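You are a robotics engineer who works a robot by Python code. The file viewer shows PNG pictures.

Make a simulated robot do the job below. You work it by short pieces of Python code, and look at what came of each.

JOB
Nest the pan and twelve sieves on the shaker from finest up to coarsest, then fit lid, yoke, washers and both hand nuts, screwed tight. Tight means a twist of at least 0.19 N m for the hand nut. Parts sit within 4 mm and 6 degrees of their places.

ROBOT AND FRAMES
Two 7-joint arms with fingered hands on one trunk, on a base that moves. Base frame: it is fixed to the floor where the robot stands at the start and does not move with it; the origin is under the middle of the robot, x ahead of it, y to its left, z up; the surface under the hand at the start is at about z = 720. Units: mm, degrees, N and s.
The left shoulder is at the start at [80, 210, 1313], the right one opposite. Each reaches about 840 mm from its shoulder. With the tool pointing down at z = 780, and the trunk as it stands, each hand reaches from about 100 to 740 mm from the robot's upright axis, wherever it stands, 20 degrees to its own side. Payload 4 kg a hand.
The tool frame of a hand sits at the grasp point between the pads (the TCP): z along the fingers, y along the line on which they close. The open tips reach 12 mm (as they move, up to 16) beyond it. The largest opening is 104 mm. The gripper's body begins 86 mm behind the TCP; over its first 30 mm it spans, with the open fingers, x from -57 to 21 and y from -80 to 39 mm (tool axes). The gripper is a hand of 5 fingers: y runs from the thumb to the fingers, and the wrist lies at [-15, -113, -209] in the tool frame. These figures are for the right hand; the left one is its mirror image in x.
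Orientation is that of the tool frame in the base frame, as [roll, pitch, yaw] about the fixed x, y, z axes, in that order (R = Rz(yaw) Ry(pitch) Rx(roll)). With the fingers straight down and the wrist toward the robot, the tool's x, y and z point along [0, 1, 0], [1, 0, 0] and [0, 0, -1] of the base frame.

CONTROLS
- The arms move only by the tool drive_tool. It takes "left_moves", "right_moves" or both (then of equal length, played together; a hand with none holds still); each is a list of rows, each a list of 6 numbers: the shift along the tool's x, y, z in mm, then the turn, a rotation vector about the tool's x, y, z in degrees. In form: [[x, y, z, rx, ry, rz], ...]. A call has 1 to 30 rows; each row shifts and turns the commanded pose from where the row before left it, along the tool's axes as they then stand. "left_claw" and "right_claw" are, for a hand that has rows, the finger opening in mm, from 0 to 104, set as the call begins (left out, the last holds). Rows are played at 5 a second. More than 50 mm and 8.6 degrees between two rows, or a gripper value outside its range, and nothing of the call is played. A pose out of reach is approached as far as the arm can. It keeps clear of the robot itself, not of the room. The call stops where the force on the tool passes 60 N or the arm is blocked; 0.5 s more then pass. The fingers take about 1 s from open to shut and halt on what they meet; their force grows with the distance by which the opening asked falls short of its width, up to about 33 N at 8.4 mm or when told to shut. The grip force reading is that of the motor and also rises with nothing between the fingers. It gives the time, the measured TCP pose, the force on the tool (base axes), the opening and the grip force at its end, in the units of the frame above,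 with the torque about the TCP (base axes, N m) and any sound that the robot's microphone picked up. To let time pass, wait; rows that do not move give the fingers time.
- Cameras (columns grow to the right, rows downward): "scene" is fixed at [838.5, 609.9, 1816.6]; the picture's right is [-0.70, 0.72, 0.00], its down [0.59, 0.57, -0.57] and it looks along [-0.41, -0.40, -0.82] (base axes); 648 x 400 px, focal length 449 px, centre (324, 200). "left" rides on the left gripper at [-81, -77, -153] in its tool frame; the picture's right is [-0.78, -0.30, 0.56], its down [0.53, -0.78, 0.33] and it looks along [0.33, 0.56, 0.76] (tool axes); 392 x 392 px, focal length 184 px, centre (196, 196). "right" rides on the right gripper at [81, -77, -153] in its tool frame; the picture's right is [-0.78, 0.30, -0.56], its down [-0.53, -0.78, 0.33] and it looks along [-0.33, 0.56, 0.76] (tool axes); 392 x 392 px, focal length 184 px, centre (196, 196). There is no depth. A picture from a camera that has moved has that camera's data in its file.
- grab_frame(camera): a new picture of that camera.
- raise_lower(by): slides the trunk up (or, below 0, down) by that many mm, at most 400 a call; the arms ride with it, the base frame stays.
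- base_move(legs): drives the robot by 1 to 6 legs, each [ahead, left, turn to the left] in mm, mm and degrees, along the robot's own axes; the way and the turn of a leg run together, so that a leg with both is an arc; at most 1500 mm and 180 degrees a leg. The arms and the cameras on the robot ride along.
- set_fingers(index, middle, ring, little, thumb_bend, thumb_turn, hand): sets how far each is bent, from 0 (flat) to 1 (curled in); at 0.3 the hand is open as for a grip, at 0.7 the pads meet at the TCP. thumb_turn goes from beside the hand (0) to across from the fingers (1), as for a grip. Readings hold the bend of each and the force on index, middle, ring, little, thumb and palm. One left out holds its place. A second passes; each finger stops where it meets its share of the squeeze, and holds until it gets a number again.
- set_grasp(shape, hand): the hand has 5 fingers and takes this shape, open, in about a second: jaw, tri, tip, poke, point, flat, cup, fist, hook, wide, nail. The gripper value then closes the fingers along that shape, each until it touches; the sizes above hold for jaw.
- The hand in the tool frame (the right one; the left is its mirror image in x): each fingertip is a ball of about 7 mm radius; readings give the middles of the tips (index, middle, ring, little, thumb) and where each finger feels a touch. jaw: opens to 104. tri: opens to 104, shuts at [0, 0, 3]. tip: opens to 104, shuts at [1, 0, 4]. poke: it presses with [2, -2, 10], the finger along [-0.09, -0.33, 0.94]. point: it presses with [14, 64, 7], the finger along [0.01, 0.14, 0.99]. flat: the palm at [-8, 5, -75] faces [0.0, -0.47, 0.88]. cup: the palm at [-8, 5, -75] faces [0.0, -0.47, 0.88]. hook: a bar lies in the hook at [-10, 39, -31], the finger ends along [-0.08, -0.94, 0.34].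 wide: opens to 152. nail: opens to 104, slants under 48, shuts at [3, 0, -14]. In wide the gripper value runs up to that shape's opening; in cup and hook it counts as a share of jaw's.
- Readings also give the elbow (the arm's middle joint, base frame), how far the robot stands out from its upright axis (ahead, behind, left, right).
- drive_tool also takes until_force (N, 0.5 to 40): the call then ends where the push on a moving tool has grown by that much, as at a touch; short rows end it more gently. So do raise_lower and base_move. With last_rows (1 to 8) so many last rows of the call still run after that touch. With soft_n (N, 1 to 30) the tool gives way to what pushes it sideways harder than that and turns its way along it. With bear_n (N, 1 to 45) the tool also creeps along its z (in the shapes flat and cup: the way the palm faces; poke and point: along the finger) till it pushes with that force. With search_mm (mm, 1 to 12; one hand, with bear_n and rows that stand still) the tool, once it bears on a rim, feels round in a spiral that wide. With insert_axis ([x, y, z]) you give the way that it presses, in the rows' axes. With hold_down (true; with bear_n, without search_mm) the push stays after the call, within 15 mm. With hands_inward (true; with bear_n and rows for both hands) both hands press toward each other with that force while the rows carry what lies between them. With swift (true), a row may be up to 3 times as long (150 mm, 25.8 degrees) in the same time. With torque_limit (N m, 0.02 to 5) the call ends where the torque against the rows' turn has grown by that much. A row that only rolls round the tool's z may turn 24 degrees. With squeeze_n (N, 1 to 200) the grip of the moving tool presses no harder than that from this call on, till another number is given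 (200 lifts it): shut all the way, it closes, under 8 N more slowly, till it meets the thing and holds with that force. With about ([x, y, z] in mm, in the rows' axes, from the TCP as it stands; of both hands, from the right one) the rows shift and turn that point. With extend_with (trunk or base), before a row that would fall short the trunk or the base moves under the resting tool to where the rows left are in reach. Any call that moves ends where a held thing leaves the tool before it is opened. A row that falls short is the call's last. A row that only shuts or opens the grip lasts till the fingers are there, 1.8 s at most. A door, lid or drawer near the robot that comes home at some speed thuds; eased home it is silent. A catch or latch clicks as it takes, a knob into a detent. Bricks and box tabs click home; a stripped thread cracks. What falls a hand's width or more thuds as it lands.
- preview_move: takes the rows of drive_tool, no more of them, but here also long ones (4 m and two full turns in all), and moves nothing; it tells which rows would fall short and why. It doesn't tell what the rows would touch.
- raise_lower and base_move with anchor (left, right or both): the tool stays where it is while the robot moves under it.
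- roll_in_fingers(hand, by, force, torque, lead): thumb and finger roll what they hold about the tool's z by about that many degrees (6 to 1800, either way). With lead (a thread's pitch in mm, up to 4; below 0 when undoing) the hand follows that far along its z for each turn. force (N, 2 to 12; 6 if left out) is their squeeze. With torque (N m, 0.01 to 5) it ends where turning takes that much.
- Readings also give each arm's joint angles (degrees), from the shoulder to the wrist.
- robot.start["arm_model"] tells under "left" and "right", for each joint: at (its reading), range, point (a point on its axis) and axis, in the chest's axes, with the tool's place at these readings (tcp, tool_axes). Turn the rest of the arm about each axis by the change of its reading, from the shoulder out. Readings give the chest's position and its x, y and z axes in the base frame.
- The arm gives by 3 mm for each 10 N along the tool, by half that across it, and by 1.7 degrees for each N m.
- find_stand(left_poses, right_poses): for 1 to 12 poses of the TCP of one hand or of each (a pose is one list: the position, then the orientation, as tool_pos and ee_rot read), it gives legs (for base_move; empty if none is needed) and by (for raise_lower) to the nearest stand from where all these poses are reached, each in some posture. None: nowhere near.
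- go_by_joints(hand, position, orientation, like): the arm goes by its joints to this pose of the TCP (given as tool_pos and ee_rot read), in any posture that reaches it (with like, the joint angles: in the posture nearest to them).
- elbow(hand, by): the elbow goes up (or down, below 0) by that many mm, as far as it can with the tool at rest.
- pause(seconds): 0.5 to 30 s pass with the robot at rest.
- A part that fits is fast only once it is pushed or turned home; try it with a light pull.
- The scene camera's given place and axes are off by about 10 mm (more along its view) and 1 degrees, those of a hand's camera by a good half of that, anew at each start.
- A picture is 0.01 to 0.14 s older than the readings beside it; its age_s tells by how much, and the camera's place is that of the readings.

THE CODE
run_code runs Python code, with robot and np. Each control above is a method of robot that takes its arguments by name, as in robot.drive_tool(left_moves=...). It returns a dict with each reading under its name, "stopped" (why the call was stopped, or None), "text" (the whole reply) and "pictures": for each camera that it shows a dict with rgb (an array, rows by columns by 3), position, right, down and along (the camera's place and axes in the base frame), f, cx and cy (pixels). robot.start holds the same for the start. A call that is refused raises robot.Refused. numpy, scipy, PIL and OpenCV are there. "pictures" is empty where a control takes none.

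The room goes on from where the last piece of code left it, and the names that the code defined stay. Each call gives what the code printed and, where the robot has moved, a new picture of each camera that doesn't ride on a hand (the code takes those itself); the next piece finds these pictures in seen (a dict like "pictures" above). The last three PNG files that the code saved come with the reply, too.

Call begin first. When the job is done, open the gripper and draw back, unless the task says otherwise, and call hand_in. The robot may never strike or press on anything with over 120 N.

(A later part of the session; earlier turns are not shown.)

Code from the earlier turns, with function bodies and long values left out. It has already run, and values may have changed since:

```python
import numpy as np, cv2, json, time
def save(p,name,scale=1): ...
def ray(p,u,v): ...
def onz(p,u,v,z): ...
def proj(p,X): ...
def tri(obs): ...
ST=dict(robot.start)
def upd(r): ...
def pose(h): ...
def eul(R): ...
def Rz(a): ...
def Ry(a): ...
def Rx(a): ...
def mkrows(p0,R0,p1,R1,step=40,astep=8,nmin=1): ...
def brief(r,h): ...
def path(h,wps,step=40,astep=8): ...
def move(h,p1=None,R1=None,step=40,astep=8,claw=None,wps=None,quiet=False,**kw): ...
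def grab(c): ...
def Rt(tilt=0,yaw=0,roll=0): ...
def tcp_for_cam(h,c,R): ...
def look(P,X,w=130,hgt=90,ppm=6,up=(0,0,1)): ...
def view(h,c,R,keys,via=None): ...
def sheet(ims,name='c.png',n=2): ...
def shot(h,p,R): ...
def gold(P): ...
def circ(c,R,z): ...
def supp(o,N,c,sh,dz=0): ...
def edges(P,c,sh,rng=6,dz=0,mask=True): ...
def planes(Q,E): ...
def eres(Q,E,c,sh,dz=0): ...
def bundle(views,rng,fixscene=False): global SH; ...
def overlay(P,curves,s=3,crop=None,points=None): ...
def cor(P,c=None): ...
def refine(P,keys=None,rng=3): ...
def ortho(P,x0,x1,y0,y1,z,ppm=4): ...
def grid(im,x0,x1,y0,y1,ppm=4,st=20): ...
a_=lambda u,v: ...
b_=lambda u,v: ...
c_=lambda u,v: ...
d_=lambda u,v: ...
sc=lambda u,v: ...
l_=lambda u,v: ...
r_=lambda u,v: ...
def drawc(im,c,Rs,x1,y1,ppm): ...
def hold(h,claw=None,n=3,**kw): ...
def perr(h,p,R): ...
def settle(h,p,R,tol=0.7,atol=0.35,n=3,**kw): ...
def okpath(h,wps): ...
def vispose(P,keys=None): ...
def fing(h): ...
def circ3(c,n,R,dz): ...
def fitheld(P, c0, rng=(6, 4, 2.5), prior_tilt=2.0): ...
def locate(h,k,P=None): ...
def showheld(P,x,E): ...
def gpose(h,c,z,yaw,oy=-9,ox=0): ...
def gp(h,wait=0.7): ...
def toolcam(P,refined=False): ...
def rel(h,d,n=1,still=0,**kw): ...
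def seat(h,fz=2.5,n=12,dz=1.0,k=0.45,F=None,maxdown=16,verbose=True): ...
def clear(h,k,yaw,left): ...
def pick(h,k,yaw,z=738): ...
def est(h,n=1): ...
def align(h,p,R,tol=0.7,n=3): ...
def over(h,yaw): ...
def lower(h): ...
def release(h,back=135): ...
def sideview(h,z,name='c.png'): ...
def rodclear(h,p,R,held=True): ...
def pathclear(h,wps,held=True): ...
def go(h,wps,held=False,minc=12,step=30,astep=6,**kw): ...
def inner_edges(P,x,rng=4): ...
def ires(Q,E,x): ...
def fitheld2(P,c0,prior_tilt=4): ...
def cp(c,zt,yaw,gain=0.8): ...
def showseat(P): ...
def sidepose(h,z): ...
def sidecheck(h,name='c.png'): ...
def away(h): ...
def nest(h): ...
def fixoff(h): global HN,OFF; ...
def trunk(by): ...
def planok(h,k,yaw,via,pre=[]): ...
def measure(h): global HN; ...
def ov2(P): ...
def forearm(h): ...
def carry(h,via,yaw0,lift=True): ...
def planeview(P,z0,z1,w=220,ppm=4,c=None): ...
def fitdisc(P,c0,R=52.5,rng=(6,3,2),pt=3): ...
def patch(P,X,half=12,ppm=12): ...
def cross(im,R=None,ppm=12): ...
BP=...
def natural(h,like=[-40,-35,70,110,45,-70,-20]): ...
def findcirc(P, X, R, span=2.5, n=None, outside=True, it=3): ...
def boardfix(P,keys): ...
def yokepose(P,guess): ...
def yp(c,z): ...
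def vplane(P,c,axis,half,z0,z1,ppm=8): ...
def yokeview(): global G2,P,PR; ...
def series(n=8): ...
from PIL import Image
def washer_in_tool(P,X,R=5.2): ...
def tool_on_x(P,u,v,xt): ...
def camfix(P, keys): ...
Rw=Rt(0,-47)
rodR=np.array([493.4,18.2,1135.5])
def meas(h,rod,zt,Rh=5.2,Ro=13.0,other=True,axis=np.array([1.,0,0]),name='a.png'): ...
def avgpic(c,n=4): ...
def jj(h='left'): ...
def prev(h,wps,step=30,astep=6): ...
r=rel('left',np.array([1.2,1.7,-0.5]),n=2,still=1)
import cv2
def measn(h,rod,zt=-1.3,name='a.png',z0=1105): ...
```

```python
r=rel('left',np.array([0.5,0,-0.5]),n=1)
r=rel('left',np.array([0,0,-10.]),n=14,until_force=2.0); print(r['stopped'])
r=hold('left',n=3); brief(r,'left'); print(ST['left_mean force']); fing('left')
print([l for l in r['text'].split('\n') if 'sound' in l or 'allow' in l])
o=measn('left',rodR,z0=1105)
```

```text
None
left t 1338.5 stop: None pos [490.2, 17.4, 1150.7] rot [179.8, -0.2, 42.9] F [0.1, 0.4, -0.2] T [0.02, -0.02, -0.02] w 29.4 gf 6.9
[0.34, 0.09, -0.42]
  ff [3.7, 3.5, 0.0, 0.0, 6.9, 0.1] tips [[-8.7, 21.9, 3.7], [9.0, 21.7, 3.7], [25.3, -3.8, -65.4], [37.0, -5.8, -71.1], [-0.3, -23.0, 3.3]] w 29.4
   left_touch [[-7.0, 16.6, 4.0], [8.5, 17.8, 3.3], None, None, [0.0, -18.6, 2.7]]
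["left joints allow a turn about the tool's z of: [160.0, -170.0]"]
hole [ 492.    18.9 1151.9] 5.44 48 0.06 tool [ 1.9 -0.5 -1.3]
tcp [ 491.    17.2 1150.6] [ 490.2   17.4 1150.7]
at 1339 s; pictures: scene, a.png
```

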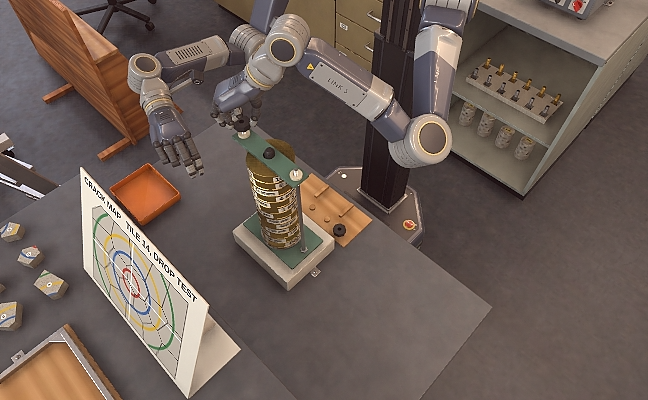

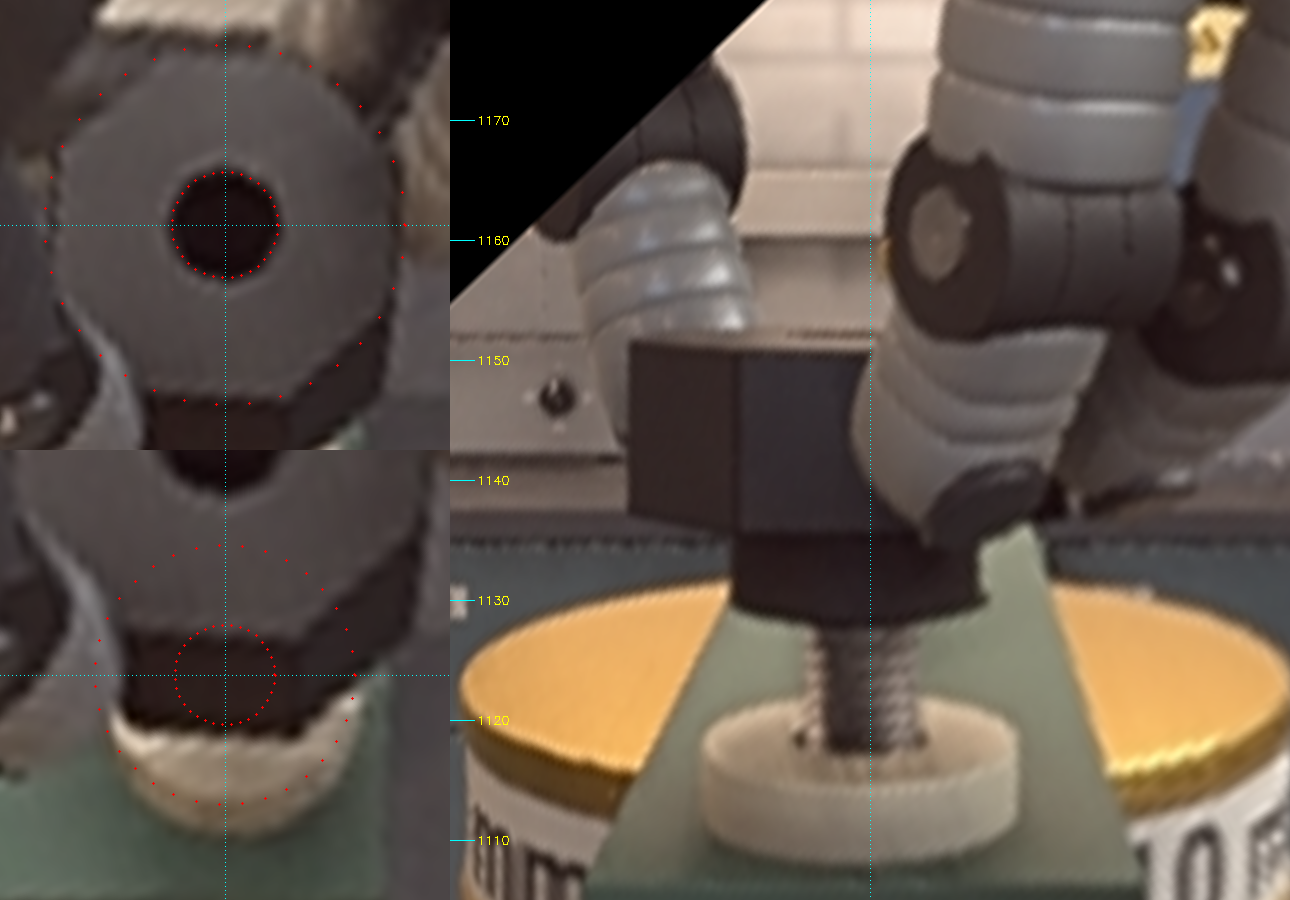

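```python
r=rel('left',np.array([0.4,0,-12.]),n=16,until_force=2.0); print(r['stopped'])
r=hold('left',n=3); brief(r,'left'); print(ST['left_mean force']); fing('left')
print([l for l in r['text'].split('\n') if 'sound' in l or 'allow' in l])
o=measn('left',rodR,z0=1105)
```

```text
stopped in row 7 (left hand): the force on the tool changed by as much as was asked; the commanded pose now lies on the row's line, as far along as the tool got
left t 1341.8 stop: None pos [492.4, 16.0, 1145.3] rot [179.8, -0.1, 42.9] F [-2.4, 1.1, -0.9] T [0.0, 0.04, -0.01] w 29.7 gf 10.0
[-2.14, 0.64, -0.51]
  ff [4.9, 3.6, 0.1, 0.0, 10.4, 0.1] tips [[-8.4, 21.1, 3.9], [9.0, 21.7, 3.7], [25.3, -3.8, -65.4], [37.0, -5.8, -71.1], [-0.5, -23.2, 3.1]] w 29.7
   left_touch [[-5.9, 17.2, 4.5], [7.7, 17.2, 3.6], None, None, [0.0, -18.7, 3.7]]
["left joints allow a turn about the tool's z of: [160.0, -170.0]"]
hole [ 494.1   18.1 1148.8] 5.38 48 0.08 tool [ 1.6 -0.9 -1.3]
tcp [ 493.6   16.3 1147.5] [ 492.4   16.  1145.2]
at 1343 s; pictures: scene, a.png
```

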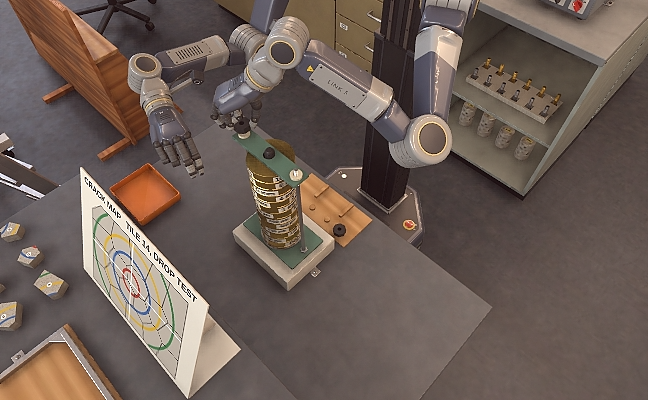

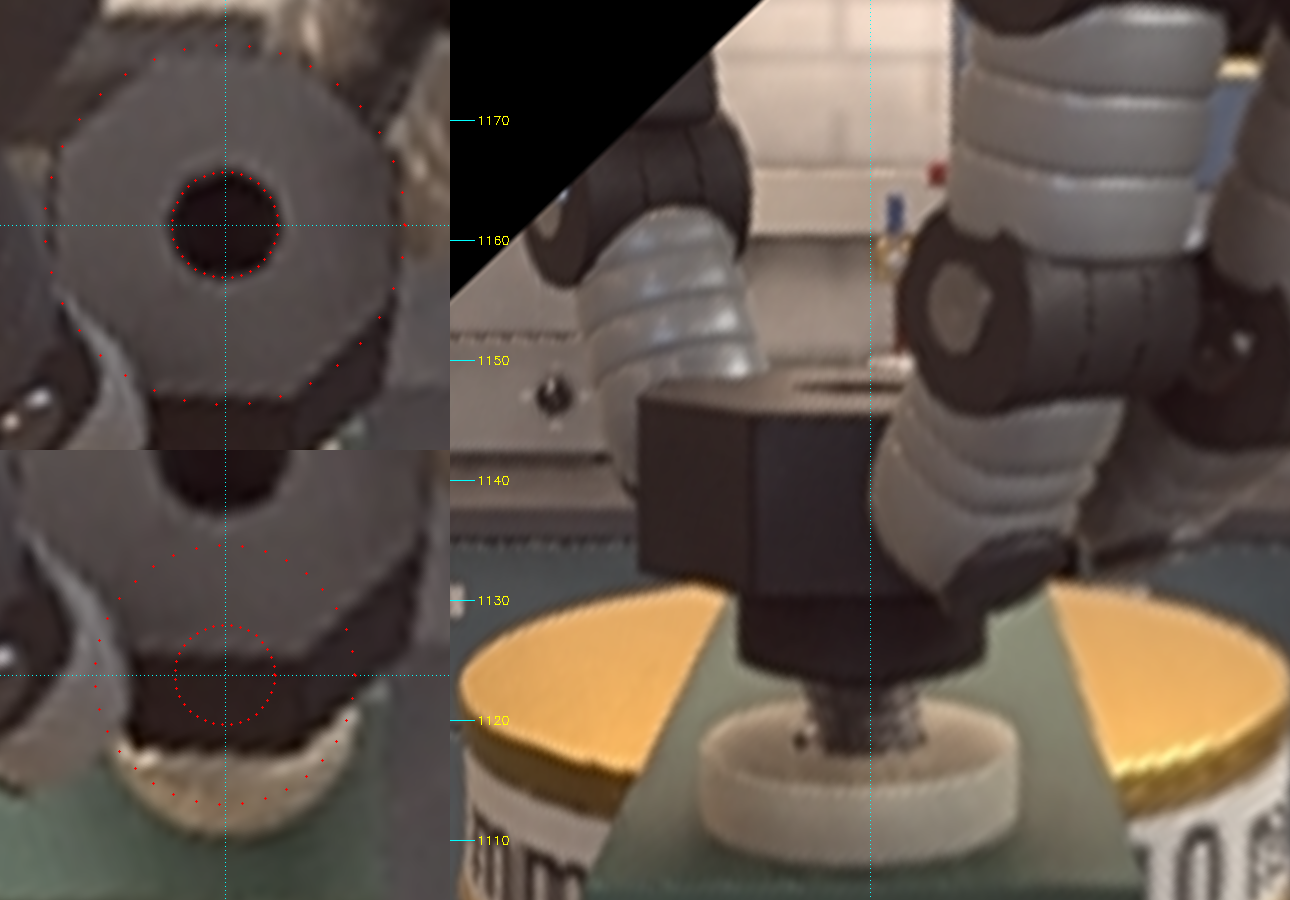

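```python
r=rel('left',np.array([-0.8,0.25,0]),n=1,still=3); print(ST['left_mean force'])
seat('left',fz=2.0,n=12,dz=0.8,maxdown=9)
fing('left')
o=measn('left',rodR,z0=1105)
```

```text
[-1.05, 0.0, -1.17]
   [-0.5  0.  -0.8] [491.7, 17.0, 1145.4] [ 0.5 -0.   0.8] [0.03, 0.01, 0.0] [3.4, 3.3, 0.0, 0.0, 7.0]
   [ 0.  -0.  -0.8] [491.6, 17.1, 1145.3] [ 0.9 -0.   1.7] [0.05, 0.0, 0.04] [3.7, 3.6, 0.0, 0.0, 7.0]
   [ 0.4 -0.  -0.8] [492.6, 16.0, 1145.4] [-0.7  0.7  2.9] [0.05, 0.01, -0.03] [3.9, 4.6, 0.0, 0.0, 10.3]
   [-0.3  0.3  0. ] [492.4, 16.3, 1145.3] [-0.4  0.5  3.9] [0.03, 0.02, -0.04] [4.2, 5.2, 0.0, 0.1, 10.1]
  ff [4.2, 5.2, 0.0, 0.1, 10.1, 0.1] tips [[-8.9, 20.4, 4.0], [8.3, 22.2, 3.9], [25.3, -3.8, -65.4], [37.0, -5.8, -71.1], [-0.1, -22.4, 3.5]] w 30.3
   left_touch [[-5.4, 18.2, 4.4], [8.1, 17.6, 4.1], None, None, [-0.1, -17.0, 2.2]]
hole [ 494.4   18.2 1147.2] 5.42 48 0.09 tool [ 2.7  0.3 -1.3]
tcp [ 492.2   16.5 1145.9] [ 492.4   16.3 1145.3]
at 1349 s; pictures: scene, a.png
```

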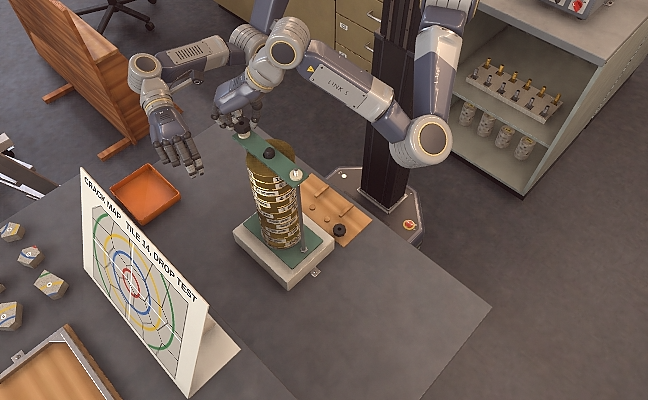

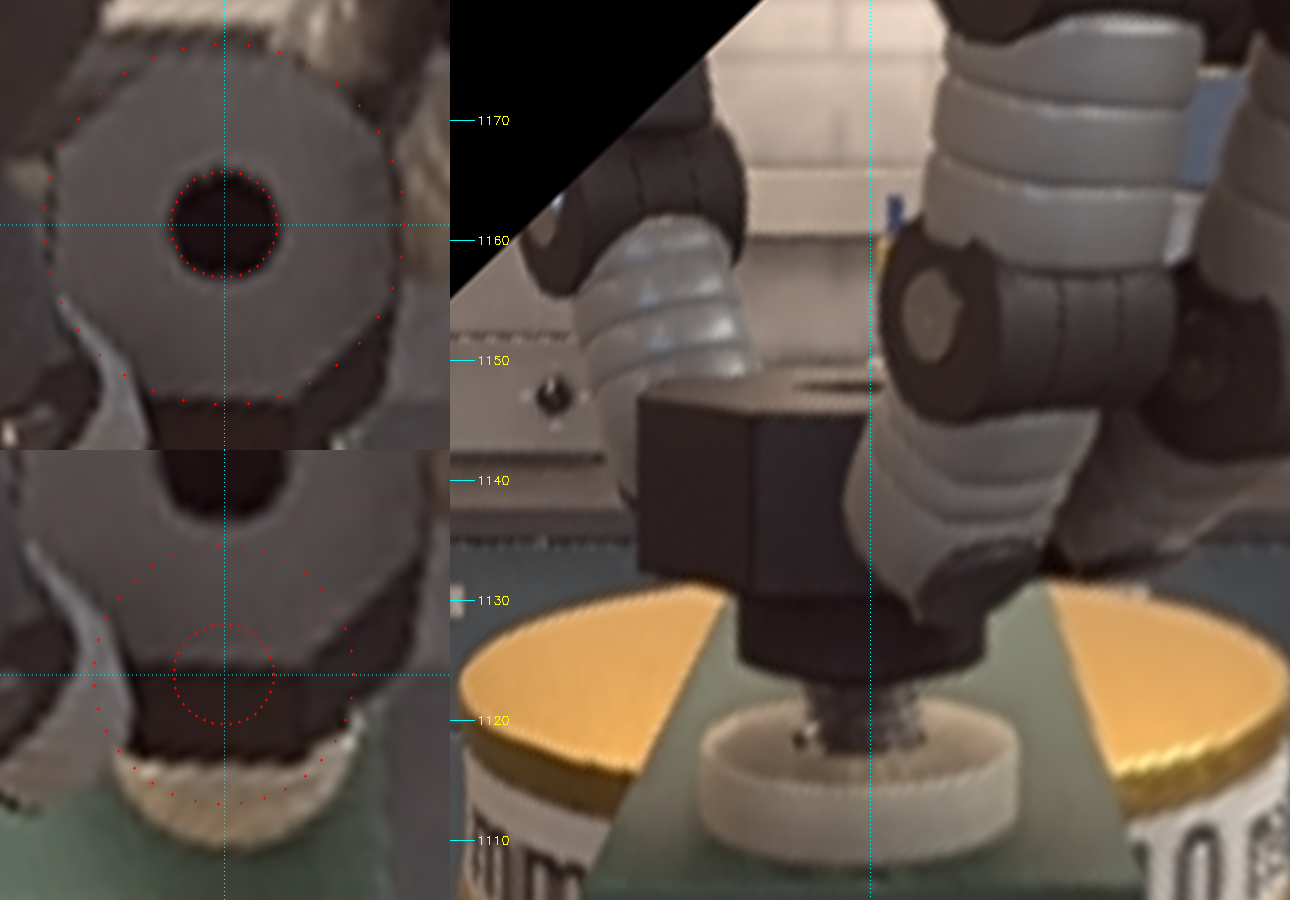

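```python
rows=[[0,0,0,0,0,8.0]]*12
print(robot.preview_move(left_moves=rows)['text'][:200])
r=upd(robot.drive_tool(left_moves=rows,about=[1.6,-0.4,0],bear_n=3,soft_n=2.5,torque_limit=0.15))
print(r['text'][:900]); jj()
o=measn('left',rodR,z0=1105)
```

```text
every row is in reach
left fingertips at the last pose, as now bent (base frame): [[469.0, 12.0, 1139.0], [478.0, -2.0, 1139.0], [509.0, 0.0, 1210.0], [518.0, -8.0, 1215.0], [509.0, 31.0, 1140.0]]
time: 1351.4
left_tool_pos: [490.8, 20.9, 1145.7]
left_ee_rot: [-180.0, -0.3, -53.2]
left_contact_force: [0.9, 0.6, 3.1]
left_torque: [0.02, 0.02, 0.06]
left_gripper_width: 29.3
left_grip_force: 10.3
left_shape: tri
left_bend: [0.6, 0.59, 1.0, 1.0, 0.58, 1.0]
left_finger forces: [3.3, 4.2, 0.0, 0.0, 9.7, 0.0]
left_fingertips: [[-8.8, 19.9, 4.0], [8.3, 22.2, 3.9], [25.3, -3.8, -65.4], [37.0, -5.8, -71.1], [-0.7, -22.7, 3.4]]
left_touch: [[-6.2, 16.0, 3.6], [8.3, 17.0, 3.8], -, -, [0.5, -18.0, 3.1]]
left_joint angles: [6.0, 77.3, -54.8, 51.5, 95.7, -113.8, -92.9]
left_elbow: [368.7, 260.0, 1254.4]
right_tool_pos: [615.7, -5.1, 1078.6]
right_ee_rot: [145.1, 0.0, 162.2]
right_contact_force: [0.1, -0.3, -0.1]
right_torque: [-0.01, 0.02, -0.01]
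right_gripper_width: 10.1
right_grip_force: 0.1
right_shape: tri
right_bend: [0.66, 0.67, 0.95, 0.96, 0.66, 1.0]
right_finger forces: [0.0, 0.1, 0.0, 0
[6.0, 77.3, -54.8, 51.5, 95.7, -113.8, -92.9] [368.7, 260.0, 1254.4] [ 490.8   20.9 1145.7]
hole [ 493.5   17.1 1146. ] 5.34 48 0.08 tool [ 3.7 -0.2 -1.3]
tcp [ 491.1   19.9 1144.7] [ 490.7   21.2 1145.6]
at 1352 s; pictures: scene, a.png
```

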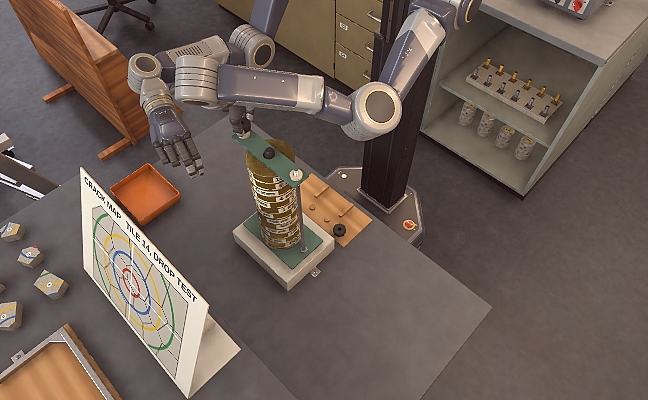

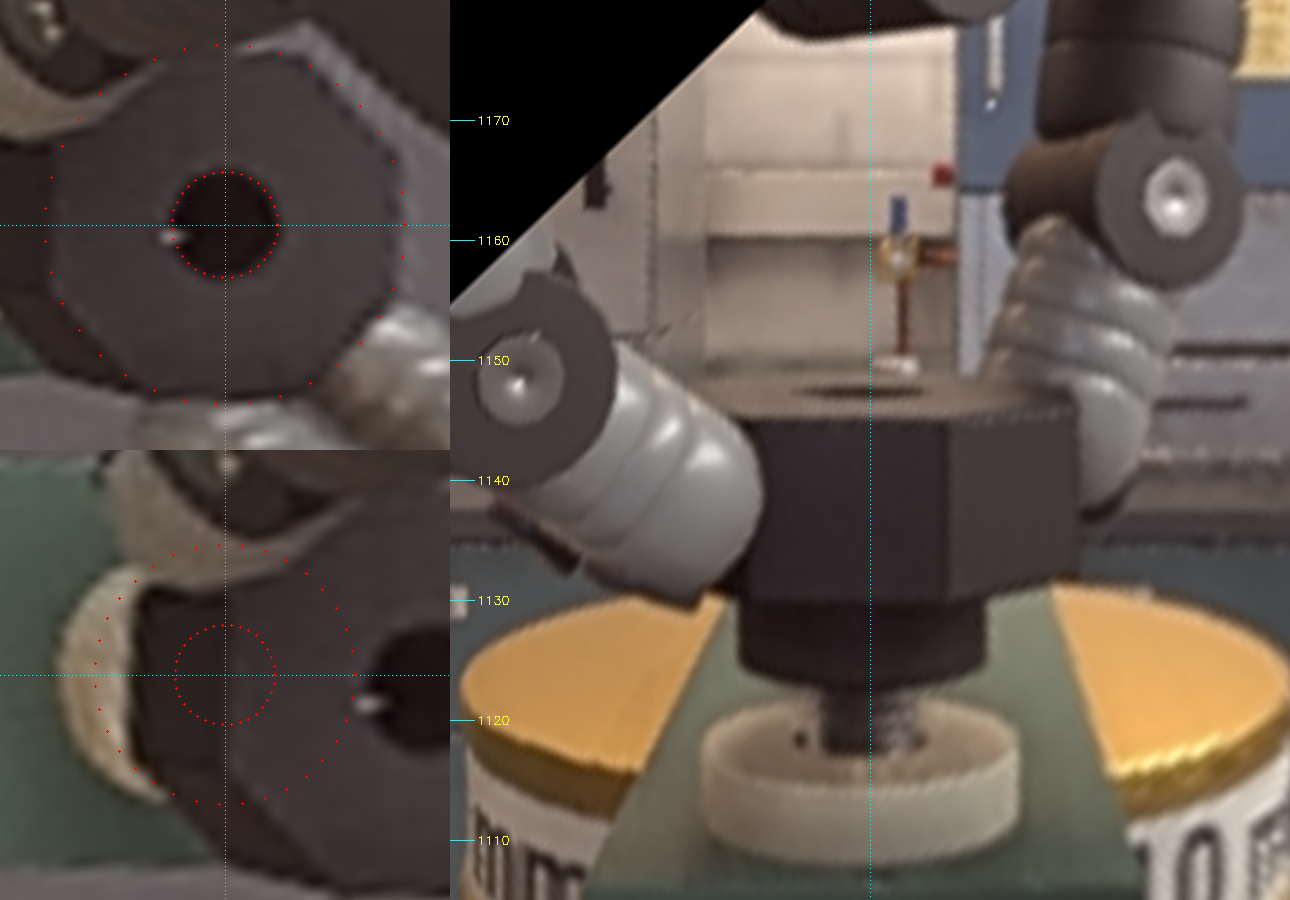

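```python
r=rel('left',np.array([0,0,0.8]),n=1)
r=hold('left',claw=50,n=5); fing('left')
r=rel('left',np.array([0,0,35.]),n=4)
r=move('left',rodR+[0,0,50],Rw,step=10,astep=8); jj()
r=upd(robot.set_grasp(shape='tip',hand='left')); fing('left')
r=hold('left',claw=46,n=5); fing('left')
P=gp('left'); p,Rm=toolcam(P)
c=findcirc(P,np.r_[rodR[:2],1147.3],5.3,span=3); print(c,p,pose('left')[0])
save(P,'b.png',2)
Q=avgpic('right',3); Image.fromarray(vplane(Q,rodR[:2],np.array([1.,0]),45,1105,1195,10)).save('a.png')
```

```text
ff [0.0, 0.1, 0.0, 0.0, 0.1, 0.0] tips [[-9.1, 32.0, 3.9], [7.9, 31.7, 3.9], [25.7, -6.7, -56.0], [36.3, -8.3, -62.1], [0.2, -34.1, 2.7]] w 50.3
   left_touch [[-5.7, 16.1, 4.5], [8.4, 16.4, 3.4], None, None, [0.1, -16.3, 2.2]]
left t 1358.9 stop: None pos [493.4, 18.3, 1184.7] rot [-180.0, 0.0, 43.1] F [0.7, 0.8, -0.1] T [0.05, -0.01, -0.01] w 50.3 gf 0.1
[30.5, 83.6, -71.3, 98.2, 74.2, -74.1, 18.7] [328.5, 376.4, 1294.8] [ 493.4   18.3 1184.7]
  ff [0.0, 0.1, 0.0, 0.1, 0.0, 0.0] tips [[0.5, 58.3, 1.8], [8.9, -4.2, -42.1], [25.7, -6.7, -56.0], [36.3, -8.3, -62.1], [-0.3, -58.8, 2.2]] w 99.4
   left_touch [[-5.7, 16.1, 4.5], [8.4, 16.4, 3.4], None, None, [0.1, -16.3, 2.2]]
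  ff [0.0, 0.0, 0.0, 0.1, 0.1, 0.0] tips [[0.6, 30.1, 3.8], [8.6, -4.3, -47.2], [25.7, -6.7, -56.0], [36.3, -8.3, -62.1], [0.4, -30.6, 3.3]] w 45.5
   left_touch [[-5.7, 16.1, 4.5], [8.4, 16.4, 3.4], None, None, [0.1, -16.3, 2.2]]
(array([ 493. ,   18.9, 1147.3]), np.float64(5.34), 48, 0.06) [ 494.7   18.1 1185.6] [ 493.7   18.4 1185.1]
at 1363 s; pictures: scene, b.png, a.png
```

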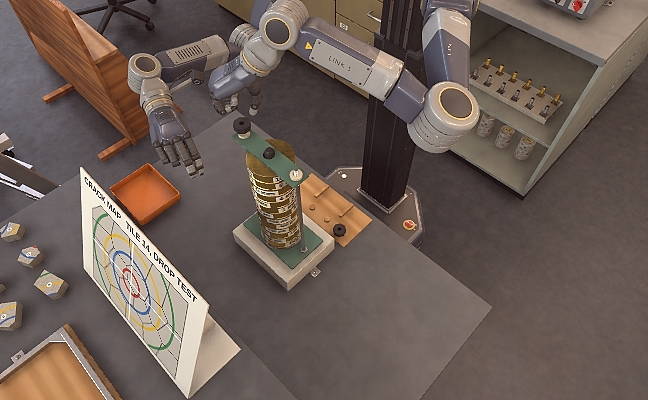

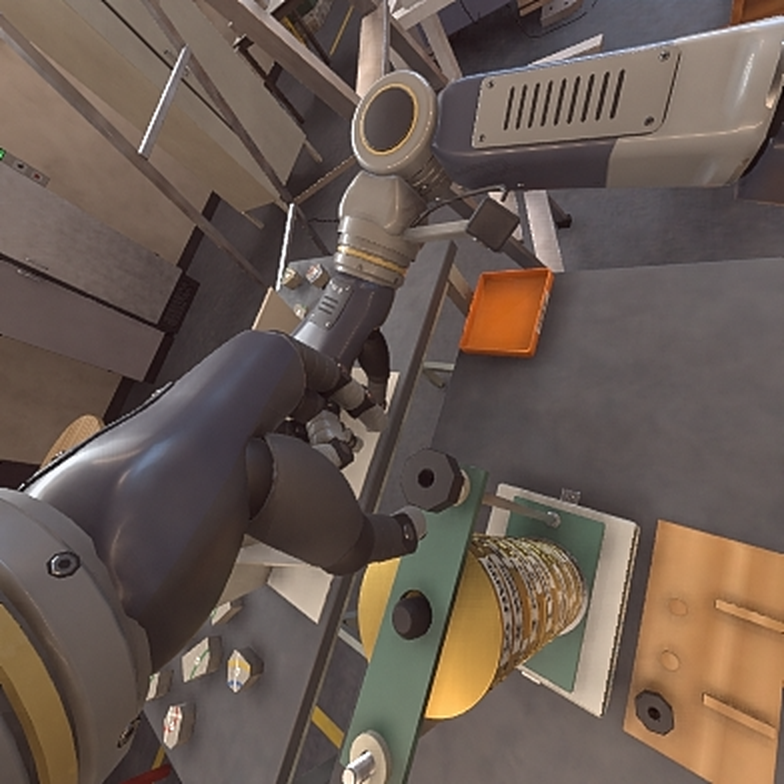

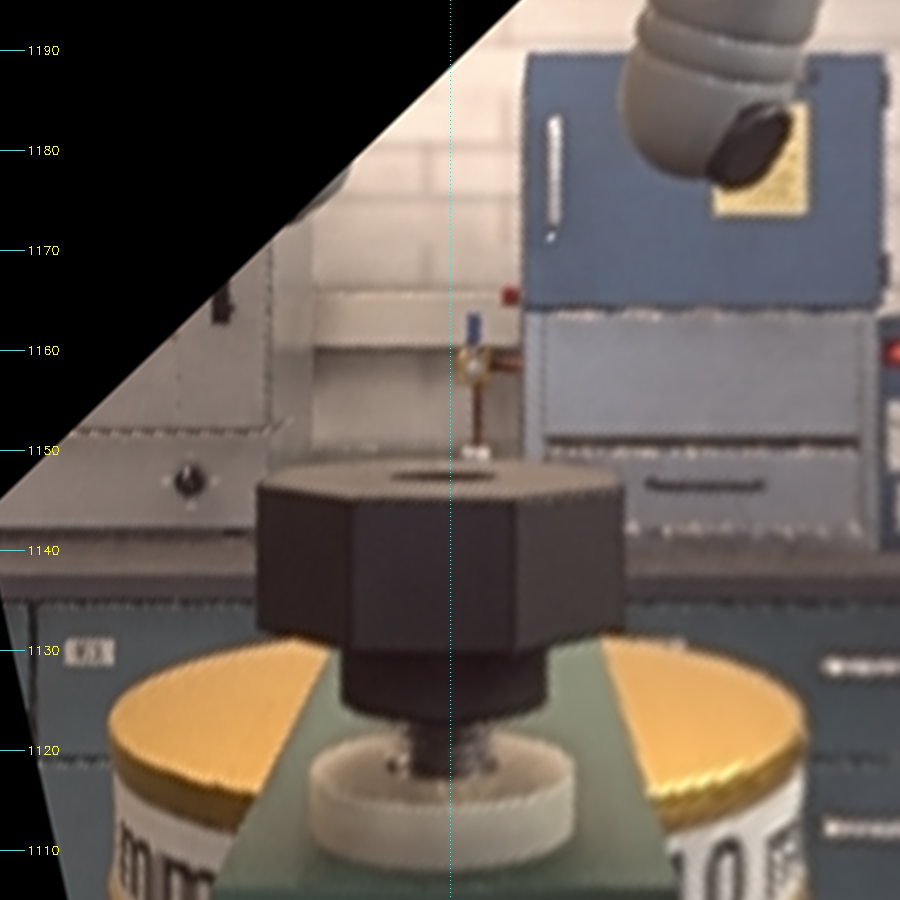

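```python
d=np.r_[c[0][:2]-p[:2],0]+np.array([0,0,-20.])
r=rel('left',d,n=4)
P=gp('left'); t=washer_in_tool(P,np.r_[rodR[:2],1147.3],5.3); print(t)
r=rel('left',Rw@np.array([t[0][0]-0.5,t[0][1],t[0][2]+3.3]),n=6,until_force=3); print(r['stopped'])
P=gp('left'); t=washer_in_tool(P,np.r_[rodR[:2],1147.3],5.3); print(t); jj()
def side(rod,name='a.png',o='right'):
    Q=avgpic(o,3); Image.fromarray(vplane(Q,rod[:2],np.array([1.,0]),45,1100,1175,10)).save(name)
side(rodR,'b.png')
if np.abs(t[0][:2]).max()<2:
    r=upd(robot.roll_in_fingers(hand='left',by=360,force=6,torque=0.1,lead=1.5))
    print(r['text'])
    side(rodR)
```

```text
(array([ 0.8, -0.7, 19. ]), array([ 493.3,   18.6, 1147.3]), np.float64(5.47), 48, 0.07)
None
(array([-1. , -0. , -4.1]), array([ 492.3,   18. , 1147.3]), np.float64(5.37), 48, 0.07)
[32.1, 79.8, -75.9, 99.6, 70.4, -70.1, 18.6] [316.5, 382.0, 1271.8] [ 492.6   19.2 1143.6]
time: 1393.6
left_tool_pos: [493.0, 20.4, 1141.8]
left_ee_rot: [-179.9, 0.1, 42.9]
left_contact_force: [-0.1, 0.1, -0.5]
left_mean force: [0.58, -0.4, 0.02]
left_torque: [-0.03, 0.01, 0.0]
left_gripper_width: 37.9
left_grip_force: 0.1
left_shape: tip
left_bend: [0.54, 0.95, 0.97, 0.98, 0.54, 1.0]
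left_finger forces: [0.0, 0.1, 0.0, 0.0, 0.1, 0.0]
left_fingertips: [[0.5, 26.6, 4.3], [9.0, -2.9, -51.3], [25.0, -7.2, -57.7], [36.6, -7.5, -65.5], [0.0, -27.9, 2.8]]
left_joint angles: [32.1, 79.6, -76.0, 99.5, 70.2, -69.9, 18.5]
left_elbow: [316.5, 382.0, 1271.8]
right_tool_pos: [616.2, -5.4, 1078.7]
right_ee_rot: [145.1, 0.0, 162.2]
right_contact_force: [0.1, 0.0, -0.4]
right_mean force: [0.02, 0.03, -0.19]
right_torque: [0.0, 0.03, 0.0]
right_gripper_width: 10.1
right_grip_force: 0.2
right_shape: tri
right_bend: [0.66, 0.67, 0.95, 0.96, 0.66, 1.0]
right_finger forces: [0.0, 0.1, 0.0, 0.0, 0.1, 0.0]
right_fingertips: [[8.6, 12.5, 4.5], [-9.3, 11.8, 4.6], [-24.8, -6.8, -55.8], [-35.7, -8.3, -60.6], [0.4, -13.0, 2.7]]
right_joint angles: [0.1, 44.0, 0.4, 59.3, 67.6, -78.2, -71.7]
right_elbow: [273.5, -213.2, 1101.5]
trunk travel left (down, up): [-707.0, 133.0]
robot x, y, heading: [0.6, 2.5, 0.2]
stands out: [667.0, 270.0, 453.0, 274.0]
chest position: [5.0, 0.0, 1329.5]
chest axes: [[1.0, 0.0, -0.0031], [0.0, 1.0, -0.0002], [0.0031, 0.0002, 1.0]]
fingers rolled: 359.0
strokes: 12
at 1394 s; pictures: scene, b.png, a.png
```

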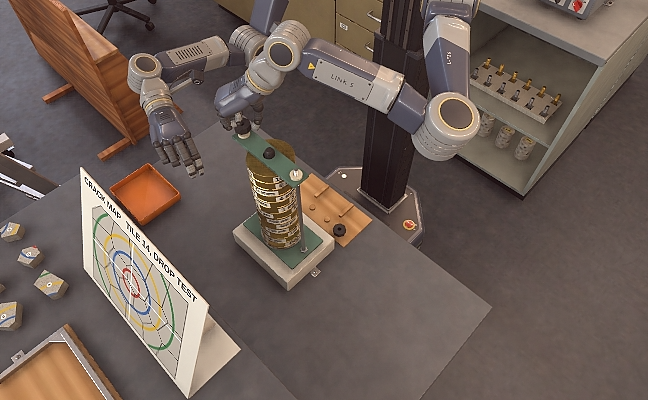

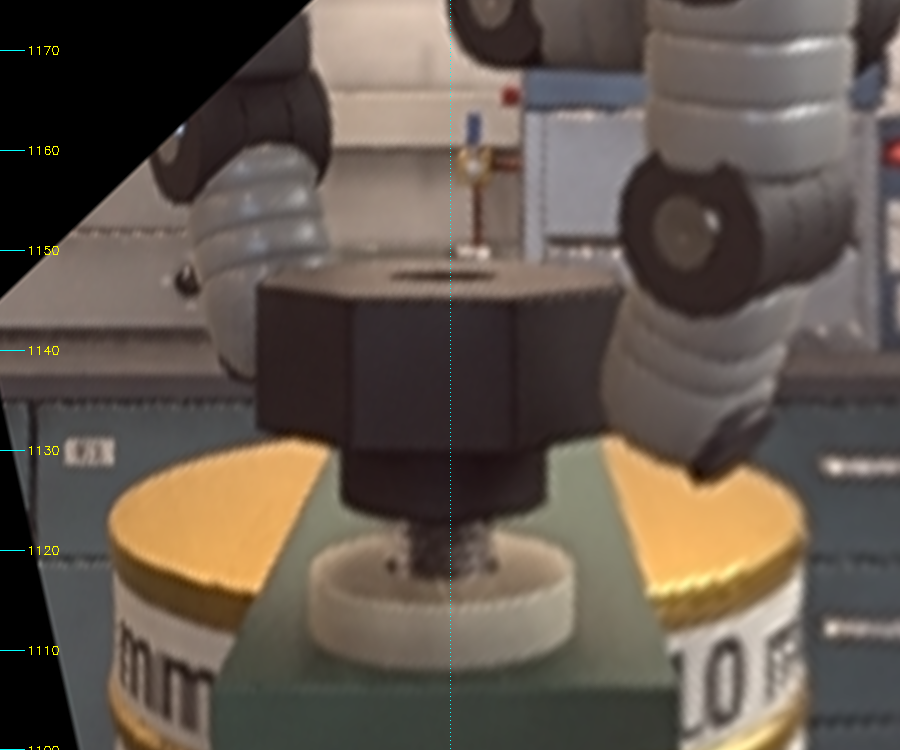

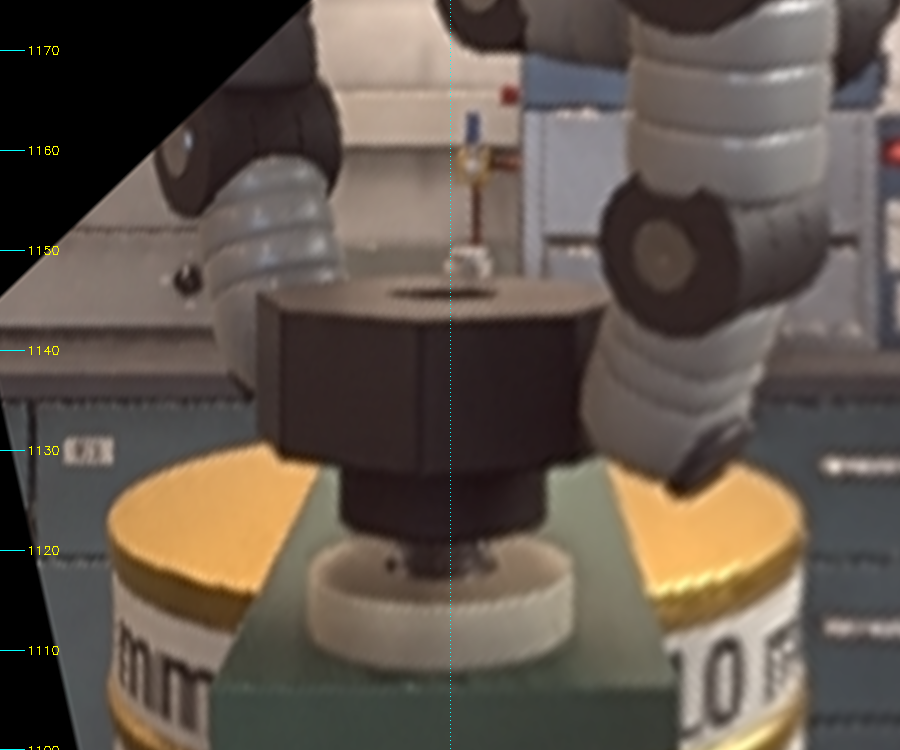

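```python
def roll(by,force=6,torque=0.1,lead=1.5,h='left'):
    r=upd(robot.roll_in_fingers(hand=h,by=by,force=force,torque=torque,lead=lead))
    L=r['text'].split('\n')
    print([l for l in L if not l.startswith(('right_','left_','trunk','robot x','stands','chest')) or l.startswith((h+'_tool',h+'_ee',h+'_torque',h+'_mean',h+'_gripper'))])
    return r
r=roll(720); side(rodR)
```

```text
['time: 1437.5', 'left_tool_pos: [494.0, 18.9, 1137.9]', 'left_ee_rot: [-179.9, 0.1, 42.9]', 'left_mean force: [0.85, 0.17, 0.27]', 'left_torque: [0.02, 0.0, -0.02]', 'left_gripper_width: 40.9', 'fingers rolled: 719.0', 'strokes: 21']
at 1437 s; pictures: scene, a.png
```

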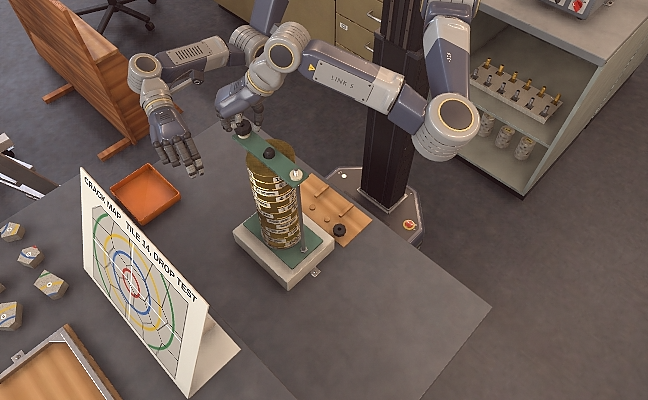

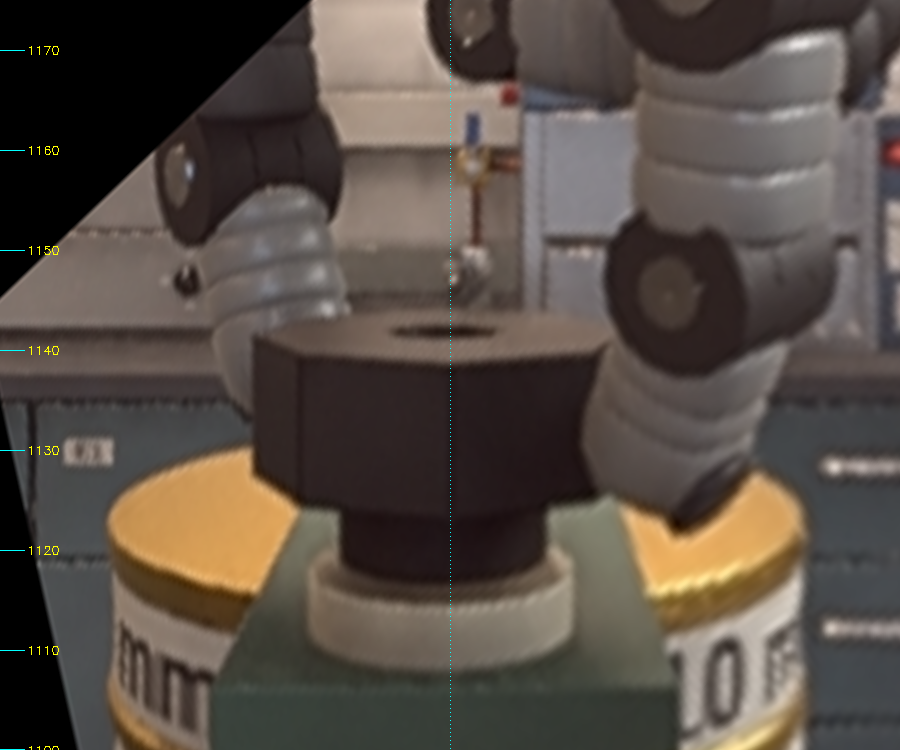

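```python
r=roll(180,torque=0.08); side(rodR)
r=hold('left',claw=50,n=4)
r=rel('left',np.array([0,0,50.]),n=5)
r=upd(robot.set_grasp(shape='tri',hand='left'))
r=hold('left',claw=44,n=5); fing('left'); jj()
```

```text
['time: 1442.8', 'left_tool_pos: [494.0, 18.9, 1137.9]', 'left_ee_rot: [-179.9, 0.1, 42.9]', 'left_mean force: [0.58, -0.44, -0.03]', 'left_torque: [0.02, 0.03, 0.0]', 'left_gripper_width: 37.4', 'fingers rolled: 34.0', 'strokes: 1', 'stopped: the twist at the wrist rose to the torque asked for']
  ff [0.1, 0.0, 0.1, 0.1, 0.0, 0.0] tips [[-8.8, 29.4, 3.9], [9.0, 29.0, 4.0], [24.9, -7.3, -55.8], [36.2, -8.0, -61.7], [0.2, -29.7, 3.7]] w 42.8
   left_touch [[-5.7, 16.1, 4.5], [8.4, 16.4, 3.4], None, None, [0.1, -16.3, 2.2]]
[30.6, 84.5, -70.1, 98.4, 75.3, -75.2, 18.6] [327.9, 377.8, 1293.5] [ 492.2   19.4 1188.1]
at 1449 s; pictures: scene, a.png
```

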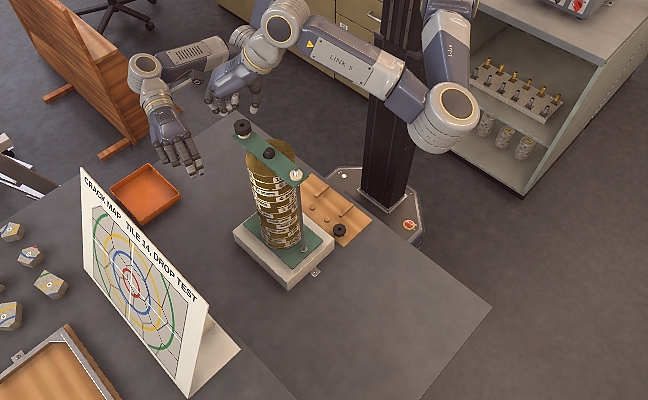

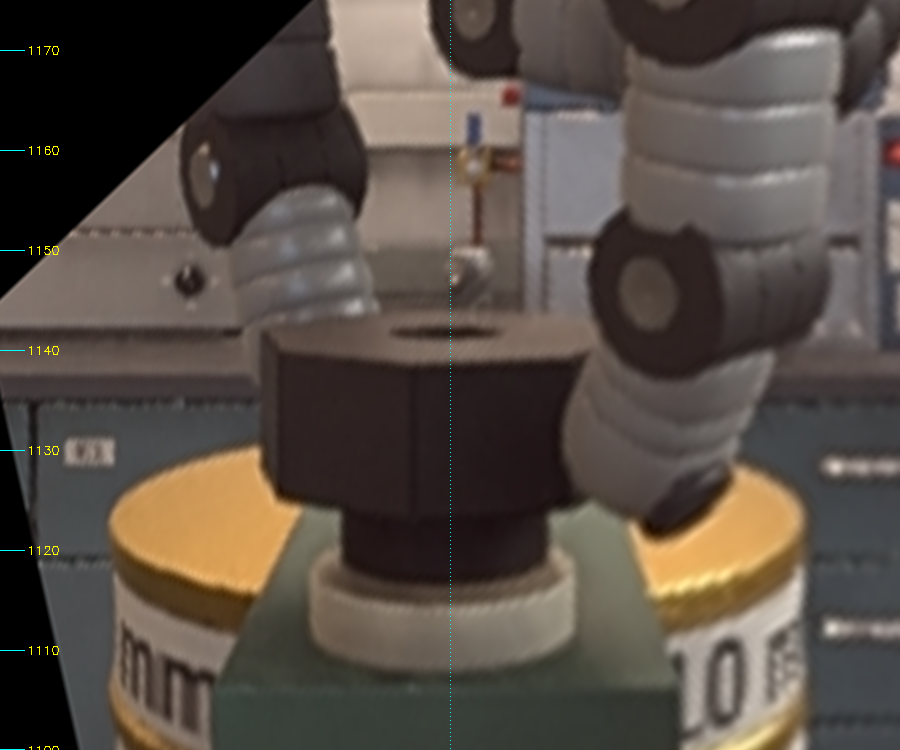

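```python
wps=[(np.array([440,110,1190.]),Rw),(np.array([385,260,1180.]),Rw),(np.array([330,380,1000.]),Rw),(np.array([300,400,900.]),Rw)]
print(prev('left',wps)[1][:30])
r=move('left',wps=wps,step=30,astep=6); jj()
natural('left',[-50,-35,60,105,55,-60,-60]); jj()
nl=np.array([359.1,185.6,748.0]); Rn=Rt(0,-75.5)
wps=[(np.array([325,280,850.]),Rt(0,-60)),(nl+[-3,0,60],Rn),(nl+[0,0,25],Rn)]
print(prev('left',wps+[(nl,Rn)],20)[1][:30])
r=move('left',wps=wps[:2],step=20,astep=6); jj()
r=move('left',wps=wps[2:],step=6,until_force=3)
P=gp('left'); t=washer_in_tool(P,BP['nL'][:3]); print(t)
r=rel('left',Rn@np.array([t[0][0]-0.3,t[0][1]+0.3,t[0][2]-6]),n=6,until_force=3); print(r['stopped'])
P=gp('left'); t=washer_in_tool(P,BP['nL'][:3]); print(t, toolcam(P)[0], pose('left')[0])
fing('left'); save(P,'a.png',2); jj()
```

```text
every row is in reach
left fin
left t 1453.7 stop: None pos [298.9, 397.8, 901.0] rot [179.8, 0.2, 43.0] F [-0.1, -1.1, -0.4] T [0.02, 0.02, 0.04] w 42.8 gf 0.1
[103.7, 13.1, -49.4, 92.1, 48.0, -104.6, -91.7] [53.6, 259.4, 1035.8] [298.9 397.8 901. ]
left t 1459.1 stop: None pos [299.2, 398.1, 901.6] rot [179.8, 0.3, 42.8] F [0.2, 0.8, -0.3] T [-0.01, 0.0, 0.0] w 42.8 gf 0.0
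[-57.5, -39.4, 86.3, 91.7, 75.9, -80.8, -79.1] [-42.5, 361.2, 1099.4]
[-57.5, -39.4, 86.3, 91.7, 75.9, -80.8, -79.1] [-42.5, 361.2, 1099.4] [299.2 398.1 901.6]
every row is in reach
left fin
left t 1462.9 stop: None pos [357.7, 183.7, 804.7] rot [-179.8, -0.1, 14.9] F [-0.1, 0.0, 0.7] T [-0.02, -0.03, -0.01] w 42.8 gf 0.1
[-80.8, -21.3, 74.7, 84.4, 58.0, -70.6, -82.2] [45.1, 316.9, 1051.6] [357.7 183.7 804.7]
left t 1464.5 stop: None pos [357.9, 186.5, 774.3] rot [179.9, -0.1, 14.5] F [0.5, 0.4, 0.3] T [-0.02, 0.0, 0.02] w 42.8 gf 0.1
(array([ 2. ,  2.2, 28.6]), array([361.1, 186.1, 748.2]), np.float64(5.38), 48, 0.1)
None
(array([-0.1, -0.5,  6.3]), array([361. , 184.4, 748.2]), np.float64(5.43), 48, 0.12) [361.2 184.  754.5] [361.4 184.7 753. ]
  ff [0.1, 0.0, 0.0, 0.1, 0.0, 0.0] tips [[-8.8, 29.4, 3.9], [9.0, 29.0, 4.0], [24.9, -7.3, -55.8], [36.2, -8.0, -61.7], [0.2, -29.7, 3.7]] w 42.8
   left_touch [[-5.7, 16.1, 4.5], [8.4, 16.4, 3.4], None, None, [0.1, -16.3, 2.2]]
[-88.2, -18.7, 81.0, 71.6, 59.8, -64.9, -91.1] [59.9, 310.3, 1046.5] [361.4 184.7 753. ]
at 1468 s; pictures: scene, a.png
```

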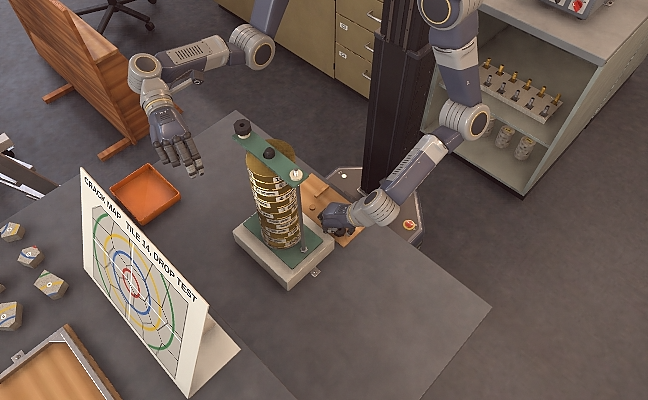

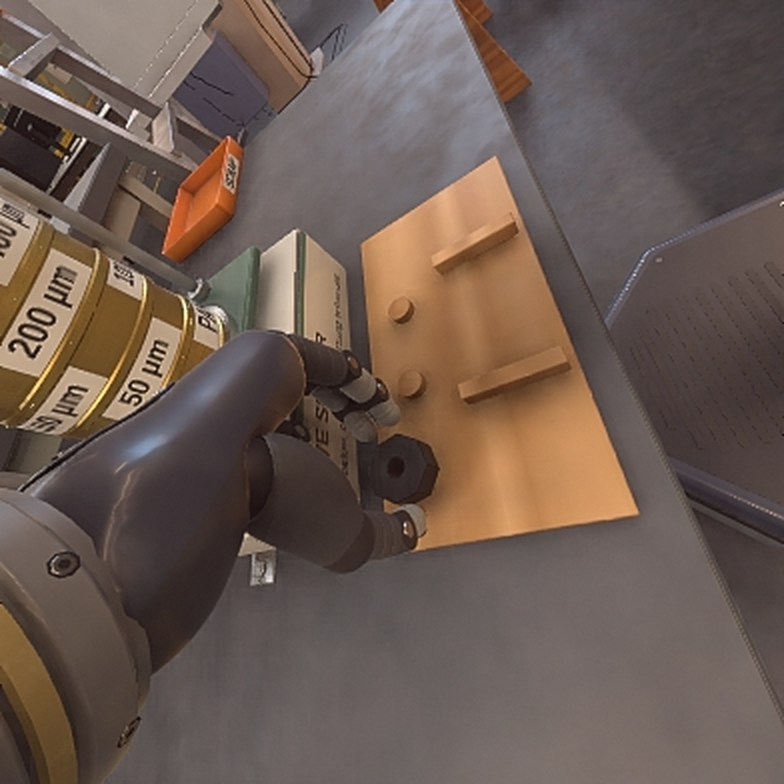

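```python
r=rel('left',np.array([-0.3,0.3,-6.5]),n=6,until_force=2.5); print(r['stopped'])
P=gp('left'); t=washer_in_tool(P,BP['nL'][:3]); print(t, toolcam(P)[0], pose('left')[0]); fing('left')
if t[0][2]<1.0 and np.abs(t[0][:2]).max()<2:
    r=hold('left',claw=0,n=6,squeeze_n=10); brief(r,'left'); fing('left')
    P=gp('left'); t=washer_in_tool(P,BP['nL'][:3]); print(t); ztL=t[0][2]
    r=rel('left',np.array([-0.5,0,8.]),n=4)
    r=rel('left',np.array([-4,0,22.]),n=4); brief(r,'left'); fing('left')
    P=gp('left'); p,Rm=toolcam(P); c=findcirc(P,p+Rm@np.array([0,0,t[0][2]]),5.2,span=3); print(c, Rm.T@(c[0]-p))
    Image.fromarray(np.array(cross(patch(P,c[0],28,14),[16.7,18],14))).save('b.png')
save(P,'a.png',2)
```

```text
stopped in row 6 (left hand): the force on the tool changed by as much as was asked; the commanded pose now lies on the row's line, as far along as the tool got
(array([ 0.2, -1.4,  0.2]), array([360. , 186.5, 748.2]), np.float64(5.4), 48, 0.1) [360.1 185.1 748.4] [360.1 183.1 748.8]
  ff [0.1, 0.1, 3.1, 0.1, 0.0, 0.0] tips [[-8.8, 29.4, 3.9], [9.0, 29.0, 4.0], [25.0, -6.5, -55.0], [36.2, -8.0, -61.7], [0.2, -29.7, 3.7]] w 42.8
   left_touch [None, None, [37.3, 26.3, -32.3], None, None]
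left t 1472.4 stop: None pos [362.0, 185.1, 748.4] rot [179.9, 0.0, 14.5] F [-0.3, -0.5, -0.8] T [0.0, 0.01, 0.0] w 29.5 gf 7.1
  ff [3.8, 3.2, 0.0, 0.0, 7.1, 0.1] tips [[-8.7, 22.2, 4.2], [8.3, 22.0, 4.6], [24.8, -5.2, -66.0], [37.0, -6.5, -70.0], [-0.1, -22.9, 2.5]] w 29.5
   left_touch [[-8.9, 17.3, 4.3], [6.0, 17.9, 4.5], None, None, [0.0, -17.9, 3.9]]
(array([-0.3, -0.5,  0.2]), array([360.9, 185. , 748.2]), np.float64(5.31), 48, 0.11)
left t 1475.3 stop: None pos [356.3, 184.7, 778.8] rot [179.9, 0.0, 14.5] F [-0.1, -0.7, -0.7] T [-0.03, 0.0, -0.01] w 29.1 gf 7.3
  ff [3.7, 3.1, 0.0, 0.0, 6.8, 0.1] tips [[-8.7, 22.2, 4.2], [8.3, 22.0, 4.6], [25.2, -4.4, -65.8], [37.3, -6.0, -71.2], [-0.4, -23.2, 2.5]] w 29.1
   left_touch [[-9.6, 16.9, 3.8], [5.9, 17.7, 3.1], None, None, [-0.7, -18.0, 3.1]]
(array([357. , 183.9, 778.3]), np.float64(5.37), 48, 0.13) [-0.7 -0.7  0.2]
at 1476 s; pictures: scene, b.png, a.png
```

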